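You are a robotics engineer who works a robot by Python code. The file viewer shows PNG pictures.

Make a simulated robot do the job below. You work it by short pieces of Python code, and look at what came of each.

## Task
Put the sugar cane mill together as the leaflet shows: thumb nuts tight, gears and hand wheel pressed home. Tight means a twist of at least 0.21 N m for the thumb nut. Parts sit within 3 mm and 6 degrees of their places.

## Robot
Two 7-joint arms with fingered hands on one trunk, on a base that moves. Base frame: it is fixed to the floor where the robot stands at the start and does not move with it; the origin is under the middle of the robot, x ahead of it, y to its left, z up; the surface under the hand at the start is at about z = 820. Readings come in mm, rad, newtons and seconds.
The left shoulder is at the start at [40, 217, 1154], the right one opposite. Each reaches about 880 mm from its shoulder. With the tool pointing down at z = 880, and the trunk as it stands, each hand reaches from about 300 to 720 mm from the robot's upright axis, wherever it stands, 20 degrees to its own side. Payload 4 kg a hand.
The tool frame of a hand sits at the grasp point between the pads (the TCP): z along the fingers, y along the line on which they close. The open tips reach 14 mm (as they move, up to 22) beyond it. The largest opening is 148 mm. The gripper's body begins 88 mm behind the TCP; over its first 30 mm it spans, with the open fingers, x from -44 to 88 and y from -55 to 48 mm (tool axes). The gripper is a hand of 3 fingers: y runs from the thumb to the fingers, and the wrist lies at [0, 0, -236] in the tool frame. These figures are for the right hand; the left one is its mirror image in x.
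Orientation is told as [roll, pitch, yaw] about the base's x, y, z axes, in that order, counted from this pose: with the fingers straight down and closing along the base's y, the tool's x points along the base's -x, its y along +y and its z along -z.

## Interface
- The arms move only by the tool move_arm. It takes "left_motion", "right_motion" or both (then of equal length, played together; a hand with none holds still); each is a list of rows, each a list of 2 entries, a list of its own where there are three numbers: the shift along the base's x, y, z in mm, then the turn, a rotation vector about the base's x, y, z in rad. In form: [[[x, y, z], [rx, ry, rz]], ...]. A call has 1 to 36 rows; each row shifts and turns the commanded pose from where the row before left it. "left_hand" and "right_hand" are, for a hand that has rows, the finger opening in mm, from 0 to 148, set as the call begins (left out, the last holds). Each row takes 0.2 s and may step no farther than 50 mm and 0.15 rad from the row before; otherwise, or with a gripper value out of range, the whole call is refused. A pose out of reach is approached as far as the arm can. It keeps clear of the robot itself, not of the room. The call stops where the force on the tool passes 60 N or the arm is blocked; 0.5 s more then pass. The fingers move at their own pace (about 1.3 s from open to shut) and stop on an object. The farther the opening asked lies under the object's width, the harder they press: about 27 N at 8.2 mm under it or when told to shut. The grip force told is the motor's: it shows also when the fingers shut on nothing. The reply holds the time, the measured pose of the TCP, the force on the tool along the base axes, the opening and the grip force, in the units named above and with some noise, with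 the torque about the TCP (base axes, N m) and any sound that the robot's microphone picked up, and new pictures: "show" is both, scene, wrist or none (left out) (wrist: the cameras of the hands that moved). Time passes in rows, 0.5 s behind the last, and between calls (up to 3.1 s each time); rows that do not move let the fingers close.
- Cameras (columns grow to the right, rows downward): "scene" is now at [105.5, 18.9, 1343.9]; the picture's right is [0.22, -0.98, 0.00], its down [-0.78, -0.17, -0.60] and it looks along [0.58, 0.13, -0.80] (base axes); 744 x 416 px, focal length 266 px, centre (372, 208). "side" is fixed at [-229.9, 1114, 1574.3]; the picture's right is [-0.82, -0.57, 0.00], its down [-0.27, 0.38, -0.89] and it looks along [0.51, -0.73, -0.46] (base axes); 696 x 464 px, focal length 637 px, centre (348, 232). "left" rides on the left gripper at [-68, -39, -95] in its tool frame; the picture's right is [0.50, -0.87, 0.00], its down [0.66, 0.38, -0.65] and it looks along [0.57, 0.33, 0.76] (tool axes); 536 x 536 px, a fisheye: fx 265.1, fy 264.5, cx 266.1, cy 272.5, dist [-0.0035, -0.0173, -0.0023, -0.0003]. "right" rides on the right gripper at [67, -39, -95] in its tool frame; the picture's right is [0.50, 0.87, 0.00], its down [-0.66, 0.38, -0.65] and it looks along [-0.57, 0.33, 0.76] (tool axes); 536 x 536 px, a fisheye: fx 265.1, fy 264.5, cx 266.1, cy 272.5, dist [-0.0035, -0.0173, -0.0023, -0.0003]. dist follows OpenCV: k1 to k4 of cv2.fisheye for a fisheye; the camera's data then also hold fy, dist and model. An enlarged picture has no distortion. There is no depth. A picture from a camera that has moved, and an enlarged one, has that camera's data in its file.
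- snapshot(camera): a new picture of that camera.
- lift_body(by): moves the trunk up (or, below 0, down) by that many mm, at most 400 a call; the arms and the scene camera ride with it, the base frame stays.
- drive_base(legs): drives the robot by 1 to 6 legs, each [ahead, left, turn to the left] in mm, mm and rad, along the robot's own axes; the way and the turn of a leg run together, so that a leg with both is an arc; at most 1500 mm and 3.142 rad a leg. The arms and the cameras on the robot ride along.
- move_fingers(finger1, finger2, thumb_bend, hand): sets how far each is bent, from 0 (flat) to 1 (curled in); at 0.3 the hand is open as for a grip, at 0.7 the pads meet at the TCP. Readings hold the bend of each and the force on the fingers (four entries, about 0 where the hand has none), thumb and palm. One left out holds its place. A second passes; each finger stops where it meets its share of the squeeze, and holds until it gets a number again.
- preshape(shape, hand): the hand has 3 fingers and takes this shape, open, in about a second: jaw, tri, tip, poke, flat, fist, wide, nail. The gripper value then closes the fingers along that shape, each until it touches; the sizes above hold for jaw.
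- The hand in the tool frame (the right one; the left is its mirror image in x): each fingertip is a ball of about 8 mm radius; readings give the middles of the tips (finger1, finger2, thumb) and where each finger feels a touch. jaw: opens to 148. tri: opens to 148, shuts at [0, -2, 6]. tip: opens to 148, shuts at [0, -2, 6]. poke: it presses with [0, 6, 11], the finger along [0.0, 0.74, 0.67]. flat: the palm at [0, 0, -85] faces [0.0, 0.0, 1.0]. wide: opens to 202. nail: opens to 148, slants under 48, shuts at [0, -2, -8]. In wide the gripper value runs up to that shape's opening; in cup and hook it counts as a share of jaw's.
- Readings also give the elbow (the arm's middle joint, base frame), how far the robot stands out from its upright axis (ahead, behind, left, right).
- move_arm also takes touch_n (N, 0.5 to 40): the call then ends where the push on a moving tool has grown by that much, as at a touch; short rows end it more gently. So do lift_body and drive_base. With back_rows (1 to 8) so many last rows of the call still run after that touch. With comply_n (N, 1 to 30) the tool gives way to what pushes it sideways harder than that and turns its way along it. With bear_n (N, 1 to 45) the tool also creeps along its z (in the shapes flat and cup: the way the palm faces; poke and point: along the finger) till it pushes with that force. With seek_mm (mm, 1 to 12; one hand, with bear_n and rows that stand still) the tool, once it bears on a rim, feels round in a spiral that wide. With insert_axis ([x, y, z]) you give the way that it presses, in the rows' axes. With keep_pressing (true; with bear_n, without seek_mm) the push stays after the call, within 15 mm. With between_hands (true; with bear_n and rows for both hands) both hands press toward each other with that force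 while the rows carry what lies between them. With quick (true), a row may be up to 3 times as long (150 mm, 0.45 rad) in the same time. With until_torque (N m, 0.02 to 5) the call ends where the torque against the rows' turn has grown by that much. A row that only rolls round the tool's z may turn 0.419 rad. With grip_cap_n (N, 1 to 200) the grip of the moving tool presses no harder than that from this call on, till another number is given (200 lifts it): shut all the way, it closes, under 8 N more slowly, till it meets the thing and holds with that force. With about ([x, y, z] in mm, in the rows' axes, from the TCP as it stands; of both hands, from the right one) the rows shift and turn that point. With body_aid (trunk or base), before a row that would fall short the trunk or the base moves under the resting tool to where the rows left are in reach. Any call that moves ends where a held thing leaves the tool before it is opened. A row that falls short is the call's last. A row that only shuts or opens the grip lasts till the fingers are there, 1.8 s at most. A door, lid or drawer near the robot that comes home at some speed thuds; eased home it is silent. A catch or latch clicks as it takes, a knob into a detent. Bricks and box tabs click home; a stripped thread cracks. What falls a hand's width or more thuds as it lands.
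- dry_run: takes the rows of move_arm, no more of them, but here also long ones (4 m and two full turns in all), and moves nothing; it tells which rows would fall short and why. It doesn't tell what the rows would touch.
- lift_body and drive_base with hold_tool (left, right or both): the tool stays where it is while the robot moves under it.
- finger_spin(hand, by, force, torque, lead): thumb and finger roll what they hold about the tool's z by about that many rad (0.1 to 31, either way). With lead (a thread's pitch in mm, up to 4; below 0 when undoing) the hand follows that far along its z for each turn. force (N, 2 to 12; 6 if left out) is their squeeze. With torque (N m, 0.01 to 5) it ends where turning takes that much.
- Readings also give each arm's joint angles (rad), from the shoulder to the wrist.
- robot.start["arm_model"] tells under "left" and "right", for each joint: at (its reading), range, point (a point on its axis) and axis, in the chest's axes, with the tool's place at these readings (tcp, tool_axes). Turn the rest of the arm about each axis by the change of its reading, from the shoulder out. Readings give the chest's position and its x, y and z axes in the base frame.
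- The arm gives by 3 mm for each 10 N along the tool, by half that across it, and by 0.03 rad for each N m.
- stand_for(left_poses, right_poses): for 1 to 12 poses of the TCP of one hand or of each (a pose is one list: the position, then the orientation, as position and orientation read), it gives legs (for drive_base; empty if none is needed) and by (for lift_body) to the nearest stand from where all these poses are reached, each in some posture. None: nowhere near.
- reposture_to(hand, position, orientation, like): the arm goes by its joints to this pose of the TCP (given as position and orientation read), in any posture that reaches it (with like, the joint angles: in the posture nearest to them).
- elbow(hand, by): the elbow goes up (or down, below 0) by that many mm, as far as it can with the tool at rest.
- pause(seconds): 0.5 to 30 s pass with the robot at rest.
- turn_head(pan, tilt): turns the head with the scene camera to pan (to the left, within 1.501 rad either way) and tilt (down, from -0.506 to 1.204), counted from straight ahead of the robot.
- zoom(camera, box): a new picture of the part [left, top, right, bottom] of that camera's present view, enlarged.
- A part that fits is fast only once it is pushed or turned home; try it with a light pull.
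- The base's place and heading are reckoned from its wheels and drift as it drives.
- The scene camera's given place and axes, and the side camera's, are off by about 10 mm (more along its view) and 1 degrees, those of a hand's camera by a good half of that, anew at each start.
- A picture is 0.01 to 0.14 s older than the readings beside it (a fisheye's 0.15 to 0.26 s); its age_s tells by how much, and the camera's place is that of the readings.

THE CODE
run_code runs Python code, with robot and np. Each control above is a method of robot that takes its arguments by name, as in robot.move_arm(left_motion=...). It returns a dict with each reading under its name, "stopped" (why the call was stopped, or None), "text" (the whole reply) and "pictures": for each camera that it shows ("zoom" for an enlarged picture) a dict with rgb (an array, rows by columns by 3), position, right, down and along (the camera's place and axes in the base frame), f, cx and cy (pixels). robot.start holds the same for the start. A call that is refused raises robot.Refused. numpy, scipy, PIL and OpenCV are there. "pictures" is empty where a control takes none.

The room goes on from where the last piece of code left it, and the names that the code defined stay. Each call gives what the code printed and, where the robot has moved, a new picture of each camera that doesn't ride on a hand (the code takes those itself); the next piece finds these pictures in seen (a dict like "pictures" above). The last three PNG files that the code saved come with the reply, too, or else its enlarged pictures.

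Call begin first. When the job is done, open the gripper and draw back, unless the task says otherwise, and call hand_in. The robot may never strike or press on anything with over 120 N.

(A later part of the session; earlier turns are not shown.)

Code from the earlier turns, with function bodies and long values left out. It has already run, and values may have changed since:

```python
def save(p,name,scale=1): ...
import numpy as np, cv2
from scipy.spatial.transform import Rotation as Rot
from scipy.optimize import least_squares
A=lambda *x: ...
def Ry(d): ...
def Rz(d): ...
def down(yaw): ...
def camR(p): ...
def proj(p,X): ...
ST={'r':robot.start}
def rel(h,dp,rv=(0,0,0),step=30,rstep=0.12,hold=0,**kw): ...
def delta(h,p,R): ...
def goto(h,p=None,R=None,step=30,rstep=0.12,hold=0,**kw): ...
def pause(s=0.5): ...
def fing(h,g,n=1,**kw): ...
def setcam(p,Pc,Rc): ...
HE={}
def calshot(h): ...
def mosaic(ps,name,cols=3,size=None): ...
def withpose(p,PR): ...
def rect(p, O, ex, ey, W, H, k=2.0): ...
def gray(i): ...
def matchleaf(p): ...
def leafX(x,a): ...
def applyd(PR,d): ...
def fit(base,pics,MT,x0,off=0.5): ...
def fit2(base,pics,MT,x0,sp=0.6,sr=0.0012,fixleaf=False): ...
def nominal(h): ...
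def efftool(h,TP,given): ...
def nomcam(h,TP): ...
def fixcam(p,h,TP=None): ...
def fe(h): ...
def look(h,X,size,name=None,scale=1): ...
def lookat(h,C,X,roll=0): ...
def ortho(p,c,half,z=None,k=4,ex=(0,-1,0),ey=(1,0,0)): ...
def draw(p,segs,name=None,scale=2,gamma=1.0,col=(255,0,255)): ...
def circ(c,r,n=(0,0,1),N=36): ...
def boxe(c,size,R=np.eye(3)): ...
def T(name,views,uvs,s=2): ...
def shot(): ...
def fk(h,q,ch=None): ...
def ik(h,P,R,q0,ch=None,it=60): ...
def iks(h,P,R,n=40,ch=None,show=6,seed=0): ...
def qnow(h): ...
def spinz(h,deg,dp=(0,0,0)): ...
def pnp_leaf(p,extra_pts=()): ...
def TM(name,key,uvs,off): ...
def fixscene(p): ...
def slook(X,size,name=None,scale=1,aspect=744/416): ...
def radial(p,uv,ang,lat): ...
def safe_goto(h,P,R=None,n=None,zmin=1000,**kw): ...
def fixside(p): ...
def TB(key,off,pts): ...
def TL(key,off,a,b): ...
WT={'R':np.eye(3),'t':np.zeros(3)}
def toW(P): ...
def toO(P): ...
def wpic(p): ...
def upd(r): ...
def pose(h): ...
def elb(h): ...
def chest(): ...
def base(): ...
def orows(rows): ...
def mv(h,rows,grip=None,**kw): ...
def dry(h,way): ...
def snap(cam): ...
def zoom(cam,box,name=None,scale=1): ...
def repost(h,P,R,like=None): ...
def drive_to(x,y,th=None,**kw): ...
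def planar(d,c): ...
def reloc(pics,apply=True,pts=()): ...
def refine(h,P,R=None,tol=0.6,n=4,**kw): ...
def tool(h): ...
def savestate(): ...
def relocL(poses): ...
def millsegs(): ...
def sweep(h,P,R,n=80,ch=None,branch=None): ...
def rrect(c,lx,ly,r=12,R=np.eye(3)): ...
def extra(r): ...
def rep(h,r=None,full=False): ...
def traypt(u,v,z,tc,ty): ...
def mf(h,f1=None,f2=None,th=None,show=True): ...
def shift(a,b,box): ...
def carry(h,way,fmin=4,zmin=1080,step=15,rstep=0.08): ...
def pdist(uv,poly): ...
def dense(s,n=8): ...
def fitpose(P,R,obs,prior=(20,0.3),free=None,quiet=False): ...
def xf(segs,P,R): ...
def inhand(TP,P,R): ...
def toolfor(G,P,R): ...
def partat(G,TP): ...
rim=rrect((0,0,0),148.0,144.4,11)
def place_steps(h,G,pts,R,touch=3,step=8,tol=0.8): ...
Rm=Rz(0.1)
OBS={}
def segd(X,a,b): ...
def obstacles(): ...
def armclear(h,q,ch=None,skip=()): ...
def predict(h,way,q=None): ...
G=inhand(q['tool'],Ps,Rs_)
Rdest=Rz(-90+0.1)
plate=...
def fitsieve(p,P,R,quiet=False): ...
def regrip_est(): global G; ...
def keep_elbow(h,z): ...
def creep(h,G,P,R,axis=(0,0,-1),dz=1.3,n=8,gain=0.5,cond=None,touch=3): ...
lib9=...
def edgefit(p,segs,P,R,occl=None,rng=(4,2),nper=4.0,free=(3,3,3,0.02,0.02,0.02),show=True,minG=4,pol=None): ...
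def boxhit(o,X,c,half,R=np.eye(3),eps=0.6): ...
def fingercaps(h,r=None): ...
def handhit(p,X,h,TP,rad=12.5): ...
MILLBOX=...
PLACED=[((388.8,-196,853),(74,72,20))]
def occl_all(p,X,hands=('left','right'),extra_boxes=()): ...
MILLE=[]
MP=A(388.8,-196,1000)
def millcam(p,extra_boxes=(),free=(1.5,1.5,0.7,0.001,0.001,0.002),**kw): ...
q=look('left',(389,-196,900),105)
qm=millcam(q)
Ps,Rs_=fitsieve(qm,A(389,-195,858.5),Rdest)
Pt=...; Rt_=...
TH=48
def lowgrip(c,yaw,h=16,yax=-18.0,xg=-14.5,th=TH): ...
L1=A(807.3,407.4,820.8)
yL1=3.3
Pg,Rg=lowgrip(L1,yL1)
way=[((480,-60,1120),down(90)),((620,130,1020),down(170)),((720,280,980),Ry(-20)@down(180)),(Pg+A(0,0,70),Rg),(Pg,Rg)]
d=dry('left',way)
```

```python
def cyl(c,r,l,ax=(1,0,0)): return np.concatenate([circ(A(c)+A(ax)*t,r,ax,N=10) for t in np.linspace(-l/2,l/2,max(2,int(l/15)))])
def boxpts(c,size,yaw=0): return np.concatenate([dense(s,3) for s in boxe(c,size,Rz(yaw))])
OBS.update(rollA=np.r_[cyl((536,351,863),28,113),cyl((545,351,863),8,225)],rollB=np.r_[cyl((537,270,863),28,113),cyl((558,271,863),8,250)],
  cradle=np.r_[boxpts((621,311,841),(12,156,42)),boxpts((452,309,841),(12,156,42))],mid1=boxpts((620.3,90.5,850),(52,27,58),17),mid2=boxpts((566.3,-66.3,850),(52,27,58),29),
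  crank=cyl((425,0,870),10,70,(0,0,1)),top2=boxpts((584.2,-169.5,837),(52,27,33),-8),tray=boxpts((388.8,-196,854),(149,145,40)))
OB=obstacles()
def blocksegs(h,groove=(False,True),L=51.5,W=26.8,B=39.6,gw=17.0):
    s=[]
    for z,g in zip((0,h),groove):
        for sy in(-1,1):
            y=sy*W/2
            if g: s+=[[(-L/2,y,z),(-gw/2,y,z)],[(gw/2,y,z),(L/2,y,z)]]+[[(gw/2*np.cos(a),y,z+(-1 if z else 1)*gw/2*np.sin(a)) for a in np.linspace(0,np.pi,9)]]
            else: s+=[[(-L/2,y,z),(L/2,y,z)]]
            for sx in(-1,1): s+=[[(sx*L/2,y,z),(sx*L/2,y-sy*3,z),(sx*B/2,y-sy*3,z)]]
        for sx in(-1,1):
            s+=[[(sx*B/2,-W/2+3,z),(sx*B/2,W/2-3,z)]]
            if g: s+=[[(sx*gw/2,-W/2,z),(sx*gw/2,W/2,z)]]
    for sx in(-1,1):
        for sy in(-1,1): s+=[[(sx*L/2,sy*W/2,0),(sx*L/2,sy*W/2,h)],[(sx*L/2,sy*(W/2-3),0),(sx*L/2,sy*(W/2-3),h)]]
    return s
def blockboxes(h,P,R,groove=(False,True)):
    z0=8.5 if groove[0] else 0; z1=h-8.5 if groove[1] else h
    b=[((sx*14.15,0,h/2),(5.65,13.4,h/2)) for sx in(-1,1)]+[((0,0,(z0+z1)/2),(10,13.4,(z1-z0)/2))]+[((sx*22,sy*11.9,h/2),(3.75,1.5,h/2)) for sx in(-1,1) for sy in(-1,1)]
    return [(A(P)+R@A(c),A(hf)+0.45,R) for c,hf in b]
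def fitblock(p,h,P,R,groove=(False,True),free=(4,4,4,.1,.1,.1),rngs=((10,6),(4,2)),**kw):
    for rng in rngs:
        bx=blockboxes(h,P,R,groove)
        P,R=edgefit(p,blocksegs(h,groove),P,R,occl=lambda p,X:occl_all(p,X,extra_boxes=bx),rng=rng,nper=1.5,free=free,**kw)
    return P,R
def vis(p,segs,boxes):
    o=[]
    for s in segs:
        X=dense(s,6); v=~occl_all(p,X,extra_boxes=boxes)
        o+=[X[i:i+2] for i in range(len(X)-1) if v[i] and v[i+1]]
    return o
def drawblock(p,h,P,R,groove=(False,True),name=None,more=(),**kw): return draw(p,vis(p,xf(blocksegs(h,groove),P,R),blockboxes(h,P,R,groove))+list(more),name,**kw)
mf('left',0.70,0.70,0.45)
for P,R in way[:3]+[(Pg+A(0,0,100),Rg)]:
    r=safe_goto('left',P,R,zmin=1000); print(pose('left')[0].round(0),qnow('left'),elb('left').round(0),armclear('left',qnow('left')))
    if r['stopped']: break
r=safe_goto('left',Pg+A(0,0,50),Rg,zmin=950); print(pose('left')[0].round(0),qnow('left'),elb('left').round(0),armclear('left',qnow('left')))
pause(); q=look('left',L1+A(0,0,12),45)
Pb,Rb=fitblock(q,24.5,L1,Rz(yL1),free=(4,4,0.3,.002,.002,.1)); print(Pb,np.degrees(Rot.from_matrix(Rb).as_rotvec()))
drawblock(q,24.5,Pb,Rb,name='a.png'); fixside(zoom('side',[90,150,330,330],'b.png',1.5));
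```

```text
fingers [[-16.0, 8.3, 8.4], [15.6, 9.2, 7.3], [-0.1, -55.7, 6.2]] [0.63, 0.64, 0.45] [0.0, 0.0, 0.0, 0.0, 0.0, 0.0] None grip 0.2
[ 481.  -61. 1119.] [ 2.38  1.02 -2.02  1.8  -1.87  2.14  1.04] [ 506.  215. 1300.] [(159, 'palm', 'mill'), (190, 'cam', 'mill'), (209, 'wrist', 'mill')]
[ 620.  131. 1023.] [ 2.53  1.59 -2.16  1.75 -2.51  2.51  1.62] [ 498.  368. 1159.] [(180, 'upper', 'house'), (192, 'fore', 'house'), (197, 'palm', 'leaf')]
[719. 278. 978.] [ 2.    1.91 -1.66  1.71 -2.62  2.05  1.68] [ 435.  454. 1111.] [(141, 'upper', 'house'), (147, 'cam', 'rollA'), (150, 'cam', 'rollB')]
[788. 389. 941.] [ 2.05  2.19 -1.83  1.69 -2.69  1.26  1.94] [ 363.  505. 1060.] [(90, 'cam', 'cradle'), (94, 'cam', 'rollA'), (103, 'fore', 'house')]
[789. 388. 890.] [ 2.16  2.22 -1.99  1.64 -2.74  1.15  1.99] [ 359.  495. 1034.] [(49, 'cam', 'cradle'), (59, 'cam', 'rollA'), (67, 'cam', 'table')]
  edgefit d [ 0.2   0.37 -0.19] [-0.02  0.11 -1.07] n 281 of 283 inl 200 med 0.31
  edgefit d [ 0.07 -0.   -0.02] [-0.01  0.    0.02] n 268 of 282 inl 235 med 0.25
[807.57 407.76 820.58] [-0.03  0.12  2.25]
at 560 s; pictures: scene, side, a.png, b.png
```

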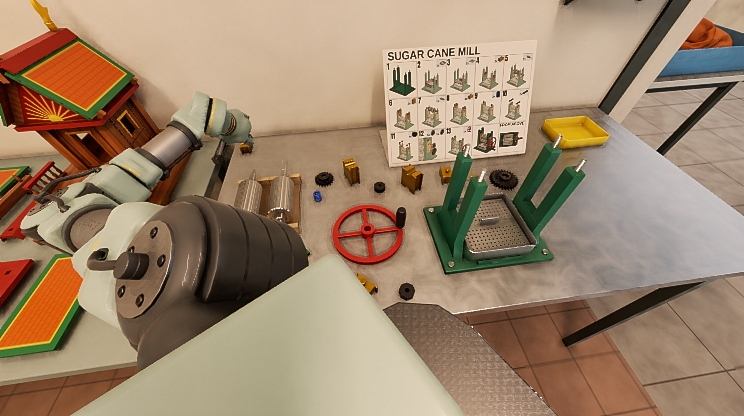

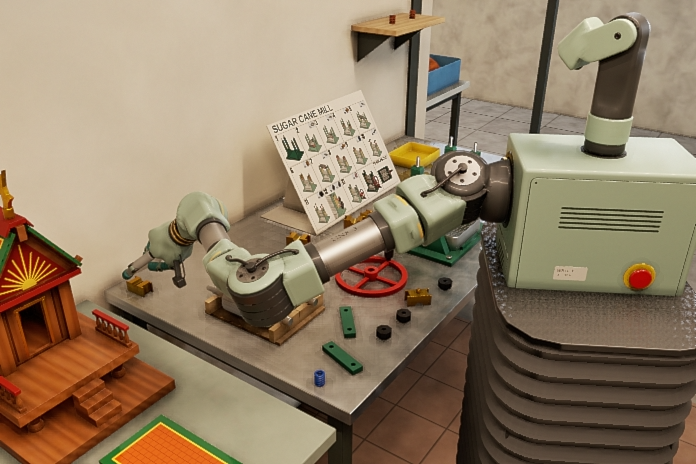

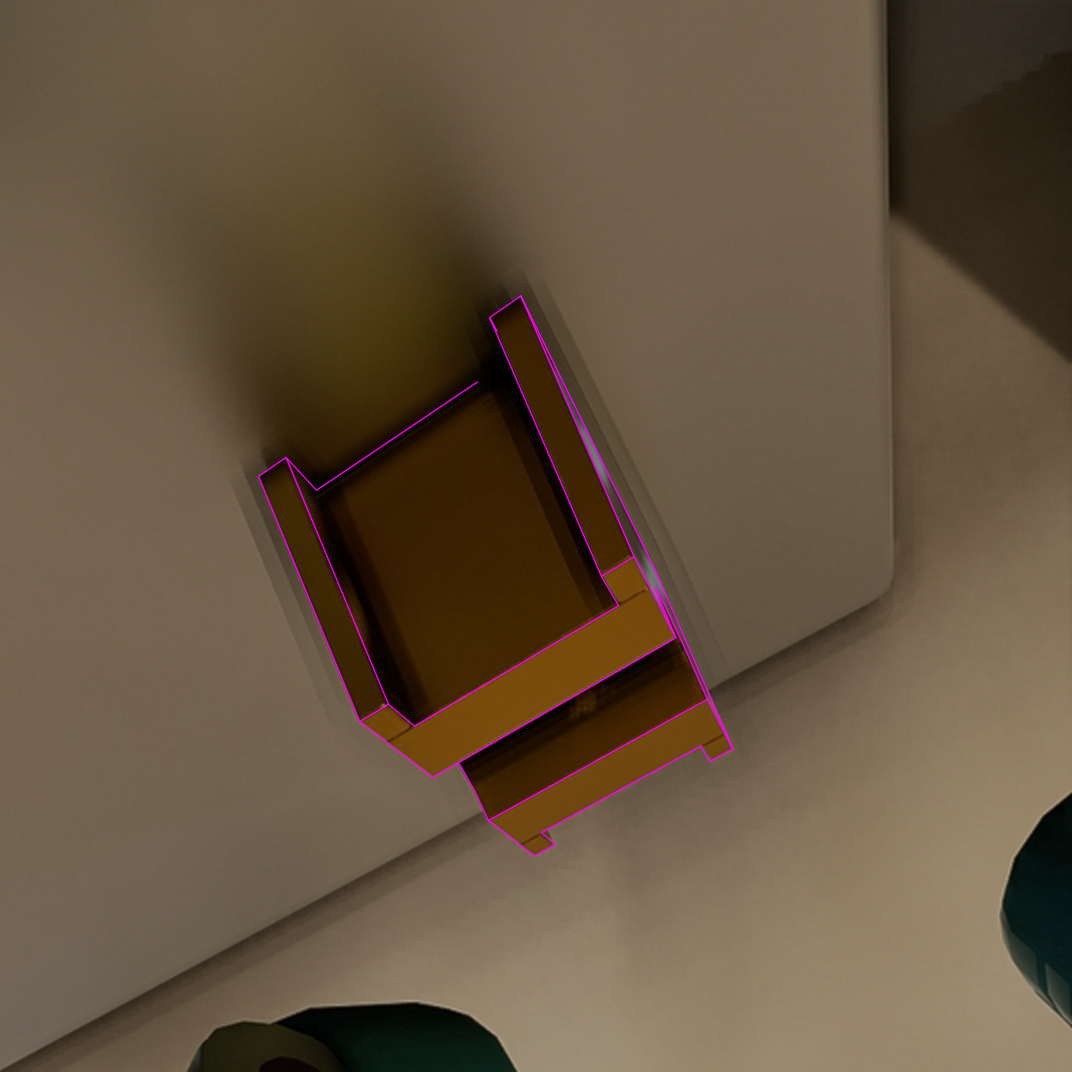

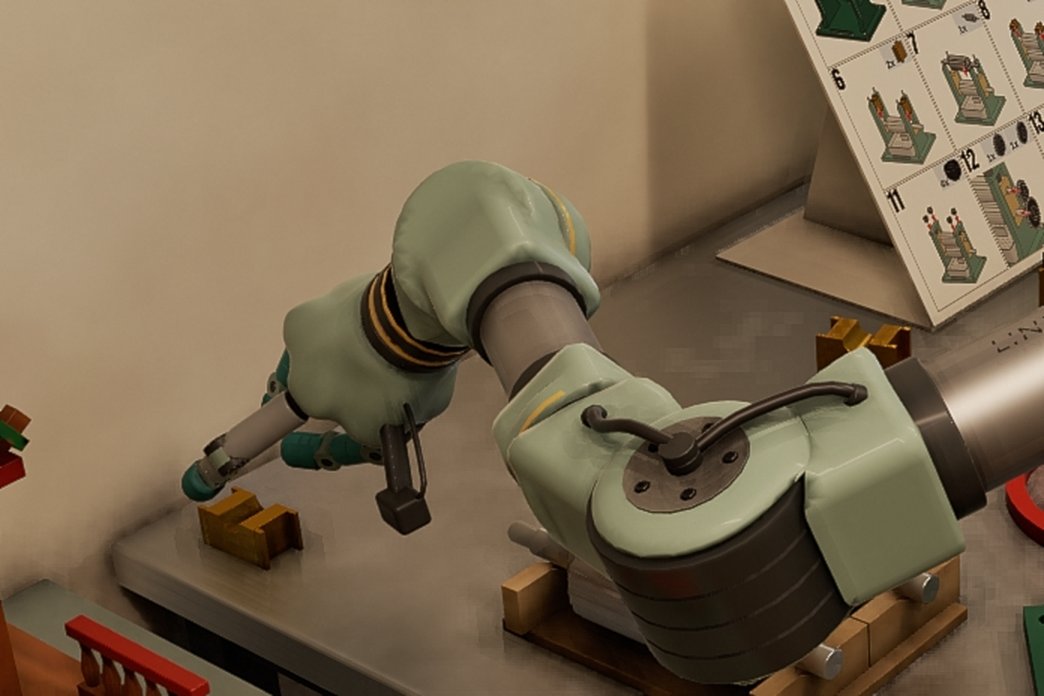

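```python
rep('left',full=True)
mf('left',0.70,0.70,0.47)
L1=A(807.6,407.7,820.8); yL1=2.3
Pg,Rg=lowgrip(L1,yL1,h=16.5,yax=-20.5)
refine('left',Pg+A(0,0,28),Rg,tol=1.0)
r=goto('left',Pg+A(0,0,4),Rg,step=5,touch_n=3); print(armclear('left',qnow('left')))
Pg,Rg=lowgrip(L1,yL1,h=16.5,yax=-18.0)
if not r['stopped']: refine('left',Pg,Rg,tol=1.0,touch_n=3)
rep('left',full=True)
save(fe('left'),'a.png',2); fixside(zoom('side',[100,240,220,330],'b.png',1.5));
```

```text
left pos [789.1 388.3 890. ] z [0.742, 0.041, -0.669] x [0.67 0.04 0.74] F [-0.22, 0.25, 0.57] T [-0.03, -0.03, 0.0] gap 44.2 grip 0.1 stop: None
   tips [[-8.2, 4.1, 7.0], [6.6, 3.8, 5.9], [0.6, -55.3, 5.4]] ff [0.0, 0.1, 0.0, 0.0] bend [0.69, 0.7, 0.45] touch None 
   q [2.159, 2.218, -1.988, 1.641, -2.74, 1.15, 1.986] elb [ 359.  495. 1034.]
  fingers [[-8.2, 4.1, 7.0], [6.6, 3.8, 5.9], [0.0, -50.5, 5.8]] [0.69, 0.7, 0.47] [0.0, 0.0, 0.0, 0.1, 0.1, 0.0] None grip 0.1
   refine 3 [ 0.07 -0.77 -0.56] [-0.    0.05  0.24]
[(22, 'cam', 'table'), (29, 'palm', 'rollA'), (32, 'cam', 'cradle')]
   refine 3 [-0.12 -0.3  -0.1 ] [-0.11 -0.12 -0.28]
left pos [789.6 389.5 841. ] z [0.747, 0.02, -0.664] x [0.66 0.03 0.75] F [0.17, -0.23, -0.11] T [-0.03, -0.01, 0.01] gap 40.5 grip 0.1 stop: None
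   tips [[-8.2, 4.1, 7.0], [6.6, 3.8, 5.9], [0.0, -50.5, 5.8]] ff [0.0, 0.0, 0.0, 0.0] bend [0.69, 0.7, 0.47] touch None 
   q [2.248, 2.26, -2.119, 1.576, -2.749, 1.012, 2.005] elb [ 353.  490. 1009.]
at 573 s; pictures: scene, side, a.png, b.png
```

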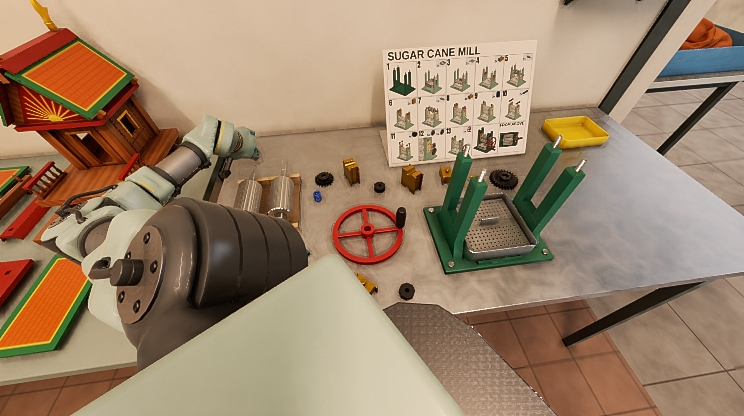

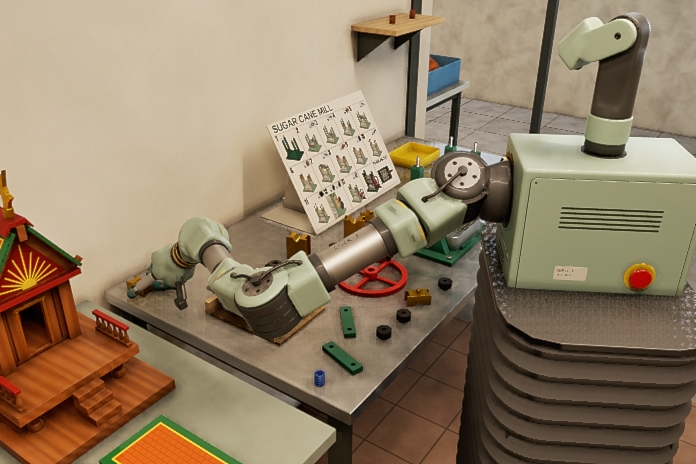

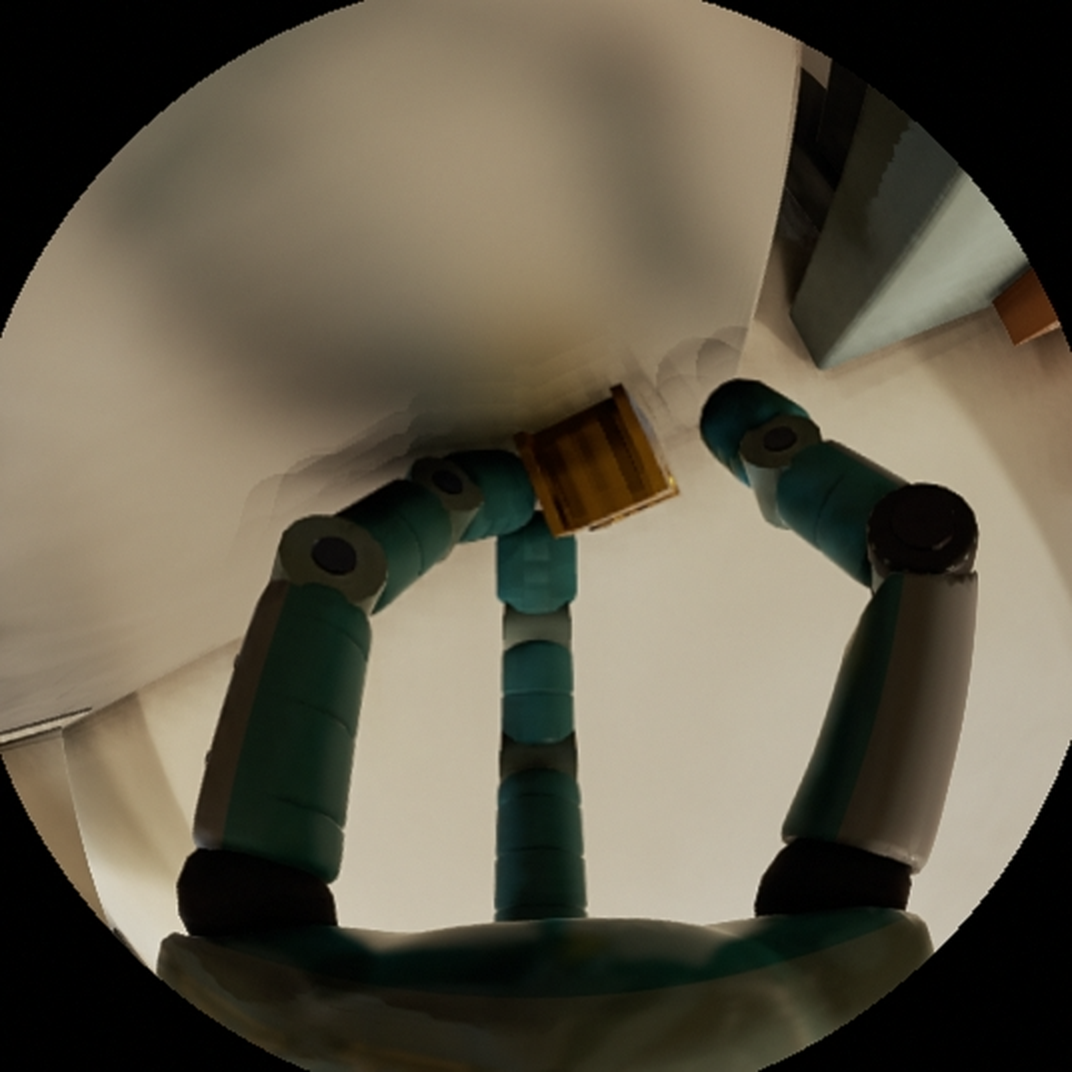

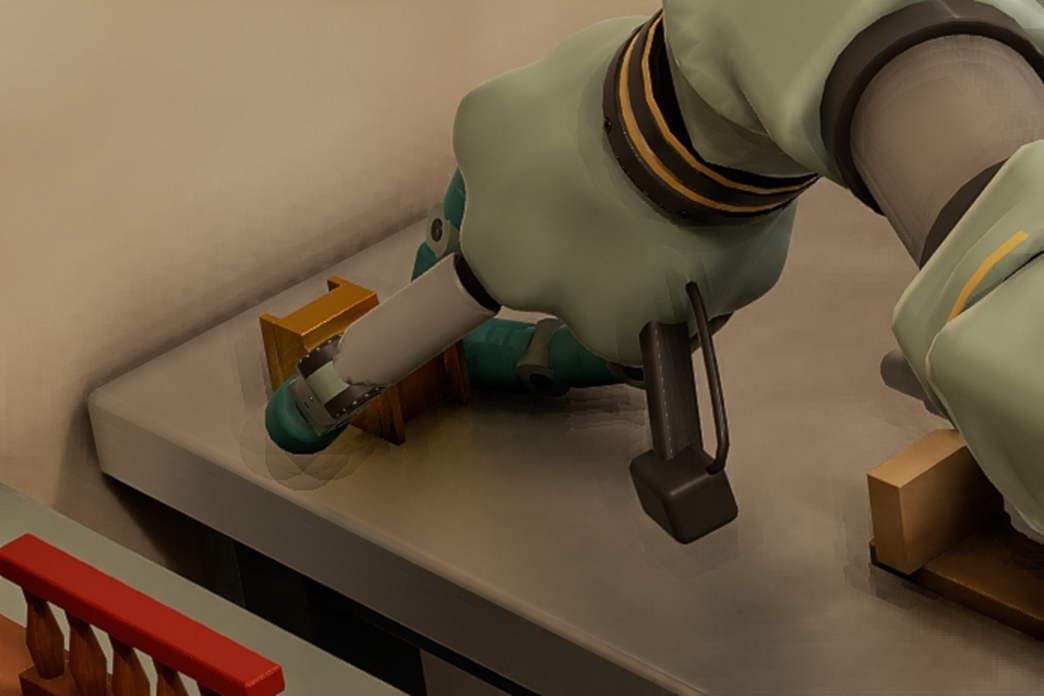

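```python
mf('left',th=0.70); pause(1); rep('left',full=True)
q0_=look('left',L1+A(-10,0,12),35)
rel('left',(0,0,15),step=3); pause(1); rep('left',full=True)
q1_=look('left',L1+A(-10,0,27),35)
Pb,Rb=fitblock(q1_,24.5,L1+A(0,-4,15),Rz(yL1),rngs=((30,20),(10,6),(4,2))); print(Pb,np.degrees(Rot.from_matrix(Rb).as_rotvec()))
mosaic([draw(q0_,[],gamma=0.6,scale=1.3),drawblock(q1_,24.5,Pb,Rb,gamma=0.6,scale=1.3)],'a.png',2)
fixside(zoom('side',[100,240,220,330],'b.png',1.5));
```

```text
fingers [[-7.2, 5.3, 5.6], [7.1, 5.5, 6.5], [-0.5, -32.4, 12.9]] [0.7, 0.7, 0.65] [8.0, 8.6, 0.1, 0.0, 14.9, 0.1] [[-6.8, -0.3, 8.8], [6.6, 0.2, 6.1], [0.4, -28.5, 12.1]] grip 15.6
left pos [788.3 387.7 843. ] z [0.747, 0.022, -0.664] x [0.66 0.03 0.75] F [-0.01, -1.02, 2.21] T [0.06, -0.04, 0.02] gap 24.0 grip 16.6 stop: None
   tips [[-8.6, 2.9, 5.4], [6.8, 2.4, 5.2], [0.8, -34.3, 13.4]] ff [8.5, 9.3, 15.6, 0.1] bend [0.7, 0.7, 0.64] touch [[-6.9, -1.8, 9.2], [6.6, -2.1, 6.5], [-0.6, -29.4, 12.1]] 
   q [2.248, 2.26, -2.119, 1.578, -2.751, 1.014, 2.005] elb [ 352.  488. 1009.]
left pos [790.1 388.9 857.7] z [0.745, 0.02, -0.667] x [0.67 0.03 0.75] F [0.05, -0.05, -2.02] T [-0.05, 0.0, 0.0] gap 23.3 grip 14.8 stop: None
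   tips [[-7.7, 1.4, 5.1], [6.9, 2.0, 5.3], [0.8, -34.3, 13.4]] ff [8.1, 7.5, 14.9, 0.0] bend [0.7, 0.7, 0.64] touch [[-8.8, -2.7, 9.6], [7.1, -3.1, 6.2], [0.2, -30.2, 11.2]] 
   q [2.213, 2.248, -2.075, 1.599, -2.733, 1.047, 1.995] elb [ 357.  492. 1018.]
  edgefit d [-0.06 -2.02 -1.21] [-5.01  4.35 -4.61] n 150 of 152 inl 99 med 0.37
  edgefit d [-0.05  0.08  0.  ] [ 0.26 -0.02  0.07] n 132 of 156 inl 119 med 0.21
  edgefit d [-0.01 -0.    0.01] [ 0.02 -0.02 -0.01] n 128 of 155 inl 123 med 0.06
[807.49 401.76 834.6 ] [-4.64  4.41 -2.24]
at 577 s; pictures: scene, side, a.png, b.png
```

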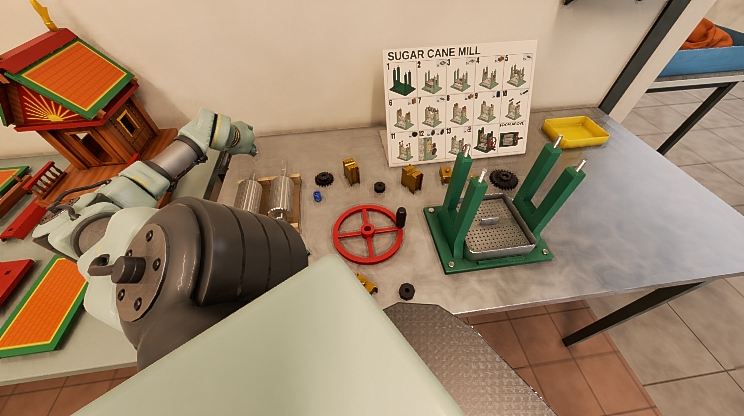

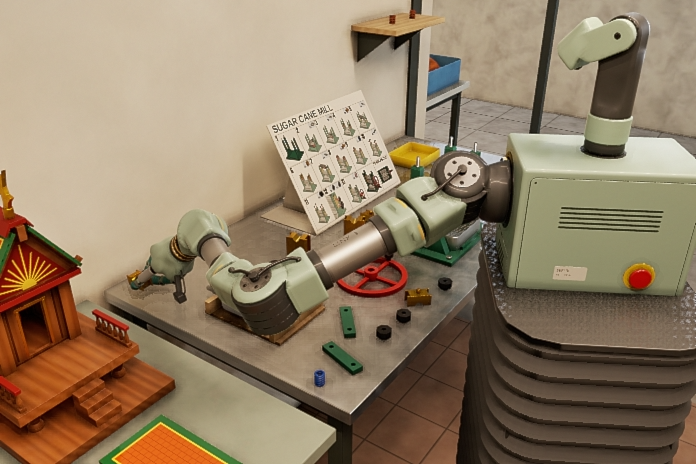

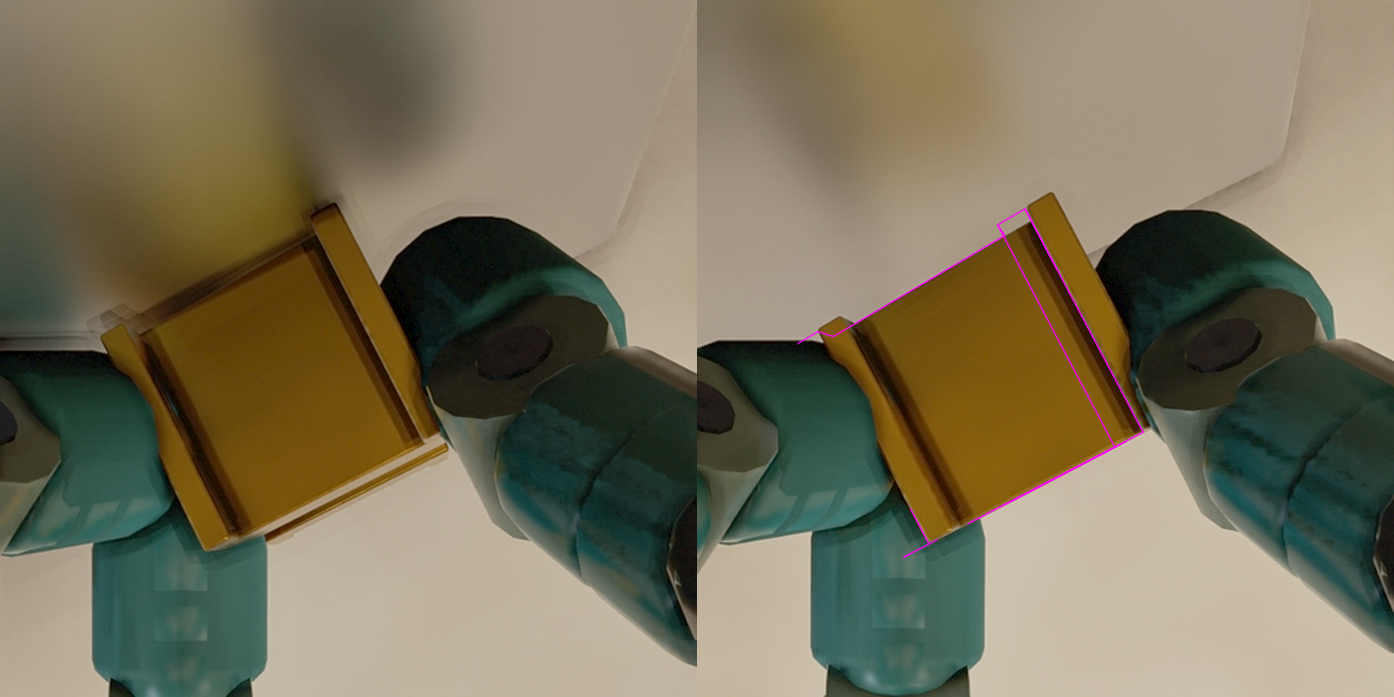

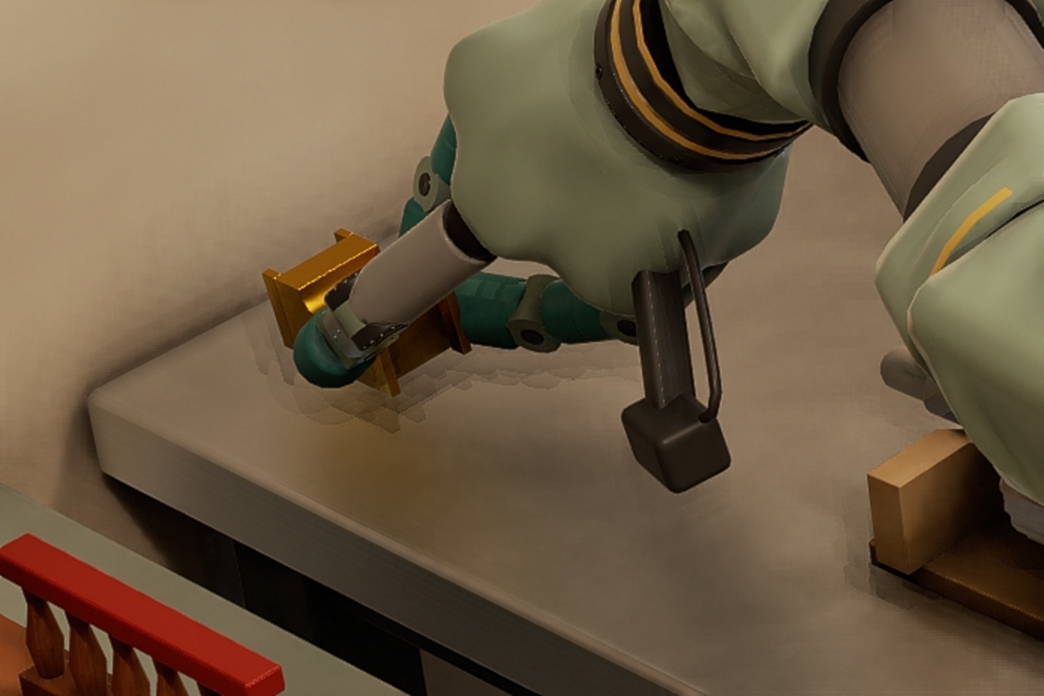

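```python
pause(8); q2_=look('left',L1+A(-10,0,27),35); print(shift(q1_,q2_,(110,150,330,410)),q1_['cx']-q2_['cx'],q1_['cy']-q2_['cy'])
Lh,Wh=25.75,13.4
o=A(697,0)
obs=[(q1_,1.3,m,A(uv)-o) for m,uv in [((-Lh,Wh,0),(1053,193)),((-Lh,Wh-3,0),(1028,208)),((-Lh,Wh-3,24.5),(1143,432)),((-Lh,-Wh,0),(820,329)),((-Lh,-Wh+3,0),(843,316)),((-Lh,-Wh,24.5),(930,543)),((-Lh,-Wh+3,24.5),(957,528))]]
Pb,Rb=fitpose(L1+A(0,-4,15),Rz(-3),obs,prior=(4,0.1))
Pb,Rb=fitblock(q1_,24.5,Pb,Rb,rngs=((5,3),(3,2))); print(Pb,np.degrees(Rot.from_matrix(Rb).as_rotvec()))
drawblock(q1_,24.5,Pb,Rb,gamma=0.6,name='a.png')
G=inhand(q1_['tool'],Pb,Rb); print(G)
way=[toolfor(G,c,Rz(y)) for c,y in [((805,400,900),0),((760,290,940),-10),((690,150,970),-60),((590,40,1020),-130),((480,-50,1085),-170),((388.8,-111.3,1080),-180)]]
qq=predict('left',way+[toolfor(G,(388.8,-111.3,901),Rz(-180))]); d=dry('left',way+[toolfor(G,(388.8,-111.3,901),Rz(-180))])
```

```text
((0.4873623004002212, 0.024826903374076892), 0.9988251513571406) 0.0 0.0
fit [808.08 404.37 834.18] rot [-4.56  4.52 -3.36] rms 0.12 max 0.17 sd [0.7  1.13 1.19] [0.52 2.76 2.52]
  edgefit d [-0.64 -0.    0.23] [-0.13 -0.11  0.2 ] n 121 of 122 inl 108 med 0.22
  edgefit d [ 0.03 -0.07  0.  ] [-0.02 -0.03 -0.14] n 127 of 127 inl 114 med 0.26
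[807.47 404.29 834.41] [-4.71  4.38 -3.32]
(array([ -4.81, -14.64,  29.04]), array([[ 0.61,  0.  ,  0.79],
       [ 0.1 , -0.99, -0.07],
       [ 0.79,  0.12, -0.6 ]]))
   -> [786. 382. 920.] q [ 2.    2.17 -1.97  1.75 -2.84  1.18  2.22] elb [ 366.  506. 1068.] err 0.074 (41, 'cam', 'cradle')
   -> [739. 276. 960.] q [ 1.63  2.07 -1.78  2.06 -2.84  1.25  2.46] elb [ 387.  504. 1140.] err 0.081 (48, 'cam', 'rollA')
   -> [665. 157. 990.] q [ 1.34  2.13 -1.56  2.06 -1.83  0.5   1.54] elb [ 372.  512. 1194.] err 0.000 (70, 'cam', 'rollA')
   -> [ 588.   66. 1040.] q [ 1.49  1.72 -1.42  1.49 -1.18  1.67 -0.36] elb [ 477.  410. 1161.] err 0.000 (99, 'cam', 'rollB')
   -> [ 495.  -29. 1105.] q [ 1.62  1.27 -1.33  1.36 -1.51  2.32 -0.77] elb [ 534.  259. 1169.] err 0.000 (119, 'cam', 'leaf')
   -> [ 407.  -93. 1100.] q [ 1.56  1.1  -1.27  1.52 -1.38  2.11 -0.54] elb [ 538.  196. 1162.] err 0.000 (104, 'cam', 'mill')
   -> [407. -93. 921.] q [ 1.22  1.1  -1.35  1.52 -1.35  1.79 -0.7 ] elb [ 533.  205. 1095.] err 0.000 (34, 'palm', 'mill')
dry: left hand would fall short: row 2 (row 2: joint 5 at its end (1 is at the shoulder); short by 97.0 mm and 0.14 rad; another posture of the arm reaches the last pose; with body_aid the robot looks for a place from which the rows are in reach)
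at 585 s; pictures: scene, side, a.png
```

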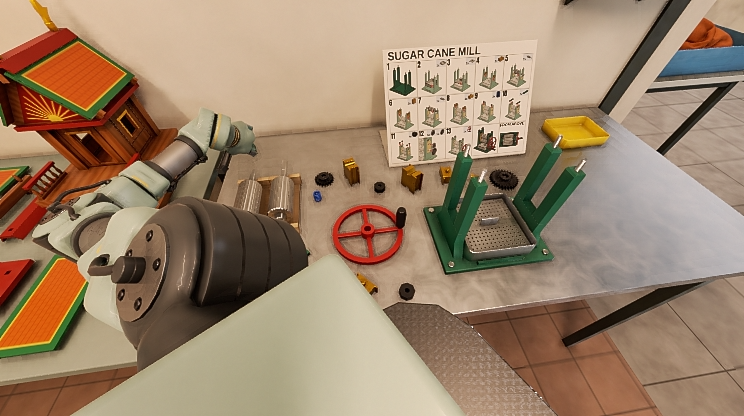

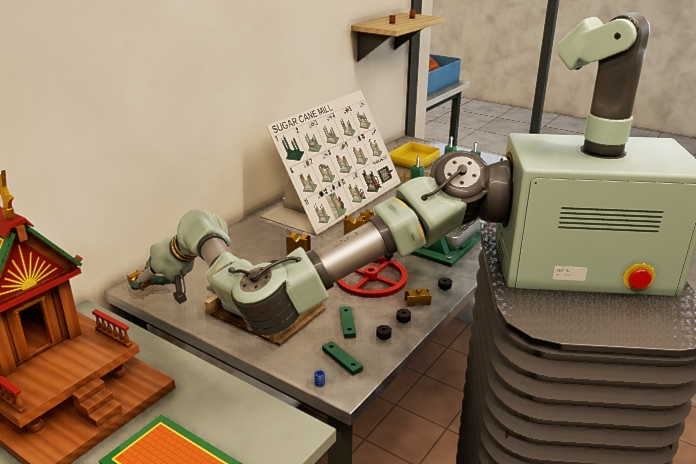

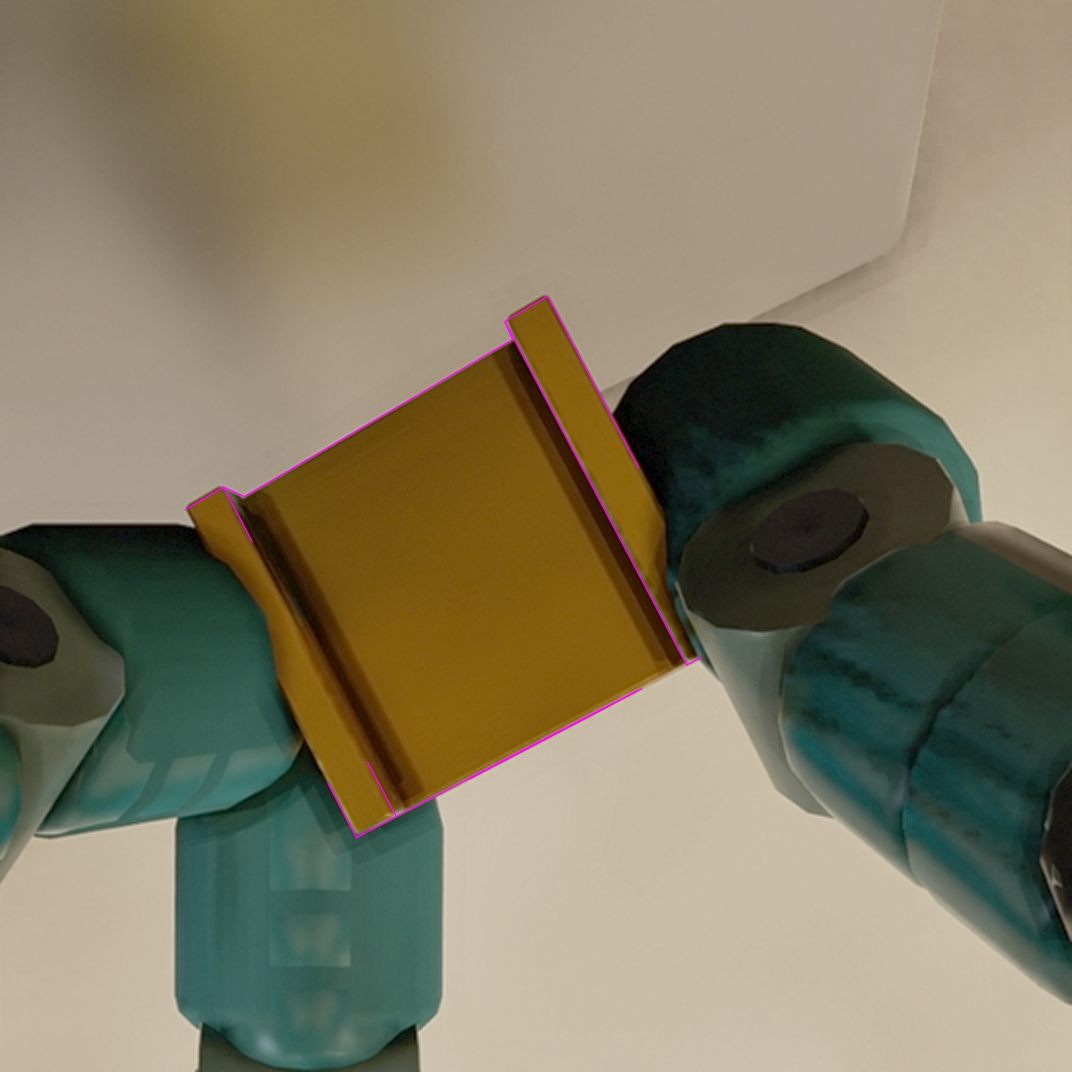

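```python
def lean(yaw,th): return Rz(yaw)@Ry(-th)@down(180)
Rb180=Rz(-179.9)
Pf,Rf=toolfor(G,(388.8,-111.3,1082),Rb180)
way=[((788,388,940),lean(2,46)),((720,280,980),lean(0,22)),((650,150,1010),lean(-70,15)),((570,30,1060),lean(-150,30)),((470,-60,1105),Rf),(Pf,Rf)]
qq=predict('left',way); d=dry('left',way+[toolfor(G,(388.8,-111.3,901),Rb180)])
if 'every row' in d['text']:
    ok=carry('left',way,zmin=1000); keep_elbow('left',1200); pause(); rep('left',full=True)
    Pb,Rb=partat(G,tool('left'))
    q=look('left',Pb+A(10,0,10),35); Pb,Rb=fitblock(q,24.5,Pb,Rb,rngs=((5,3),(3,2)))
    s=slook(Pb+A(0,0,-15),55)
    drawblock(q,24.5,Pb,Rb,gamma=0.6,name='a.png'); drawblock(s,24.5,Pb,Rb,name='b.png',more=millsegs())
```

```text
-> [788. 388. 940.] q [ 2.03  2.17 -1.82  1.66 -2.64  1.26  1.9 ] elb [ 369.  503. 1067.] err 0.000 (47, 'cam', 'cradle')
   -> [720. 280. 980.] q [ 1.77  1.92 -1.54  1.73 -2.49  1.87  1.8 ] elb [ 432.  465. 1137.] err 0.000 (97, 'cam', 'rollA')
   -> [ 650.  150. 1010.] q [ 1.67  1.75 -1.38  1.74 -2.13  1.96  0.76] elb [ 469.  422. 1157.] err 0.000 (147, 'cam', 'rollA')
   -> [ 570.   30. 1060.] q [ 1.7   1.4  -1.36  1.44 -1.91  2.33 -0.65] elb [ 524.  307. 1173.] err 0.000 (112, 'cam', 'leaf')
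   -> [ 470.  -60. 1105.] q [ 1.62  1.13 -1.34  1.32 -1.58  2.42 -0.9 ] elb [ 538.  210. 1172.] err 0.000 (112, 'cam', 'leaf')
   -> [ 407.  -93. 1102.] q [ 1.52  1.09 -1.2   1.52 -1.41  2.14 -0.53] elb [ 538.  194. 1156.] err 0.000 (105, 'cam', 'mill')
dry: every row is in reach
  at [788. 389. 939.] ff [8.3, 7.4, 14.9] Fz -1.3 elb [ 367.  502. 1065.]
  at [721. 283. 979.] ff [8.1, 7.6, 14.9] Fz -1.8 elb [ 428.  469. 1137.]
  at [ 650.  148. 1010.] ff [8.2, 7.6, 15.2] Fz -1.6 elb [ 468.  422. 1157.]
  at [ 569.   29. 1060.] ff [8.3, 7.7, 15.1] Fz -2.1 elb [ 523.  308. 1164.]
  at [ 471.  -64. 1107.] ff [8.5, 7.6, 15.0] Fz -2.4 elb [ 539.  204. 1157.]
  at [ 408.  -92. 1103.] ff [8.4, 7.6, 15.0] Fz -1.8 elb [ 537.  191. 1137.]
   elbow [ 536.  212. 1197.] [(105, 'cam', 'mill'), (110, 'palm', 'mill'), (161, 'wrist', 'mill')] q [ 1.84  1.13 -1.66  1.54 -1.19  2.   -0.59]
left pos [ 409.3  -90.8 1101.2] z [-0.79, -0.122, -0.601] x [-0.6  -0.01  0.8 ] F [0.17, -0.08, -2.29] T [0.02, -0.04, -0.02] gap 23.2 grip 15.5 stop: None
   tips [[-6.2, 2.1, 5.2], [6.9, 2.0, 5.3], [0.8, -34.3, 13.4]] ff [8.3, 7.5, 15.0, 0.1] bend [0.71, 0.7, 0.64] touch [[-7.1, -2.6, 10.2], [6.8, -3.3, 5.9], [0.4, -30.6, 11.6]] 
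   q [1.845, 1.133, -1.656, 1.546, -1.194, 1.995, -0.586] elb [ 536.  212. 1197.]
  edgefit d [ 0.39  0.02 -0.06] [ 0.54 -0.54 -0.15] n 131 of 131 inl 82 med 0.49
  edgefit d [ 0.16 -0.08 -0.36] [-0.22 -1.11  0.09] n 103 of 103 inl 83 med 0.25
at 610 s; pictures: scene, side, a.png, b.png
```

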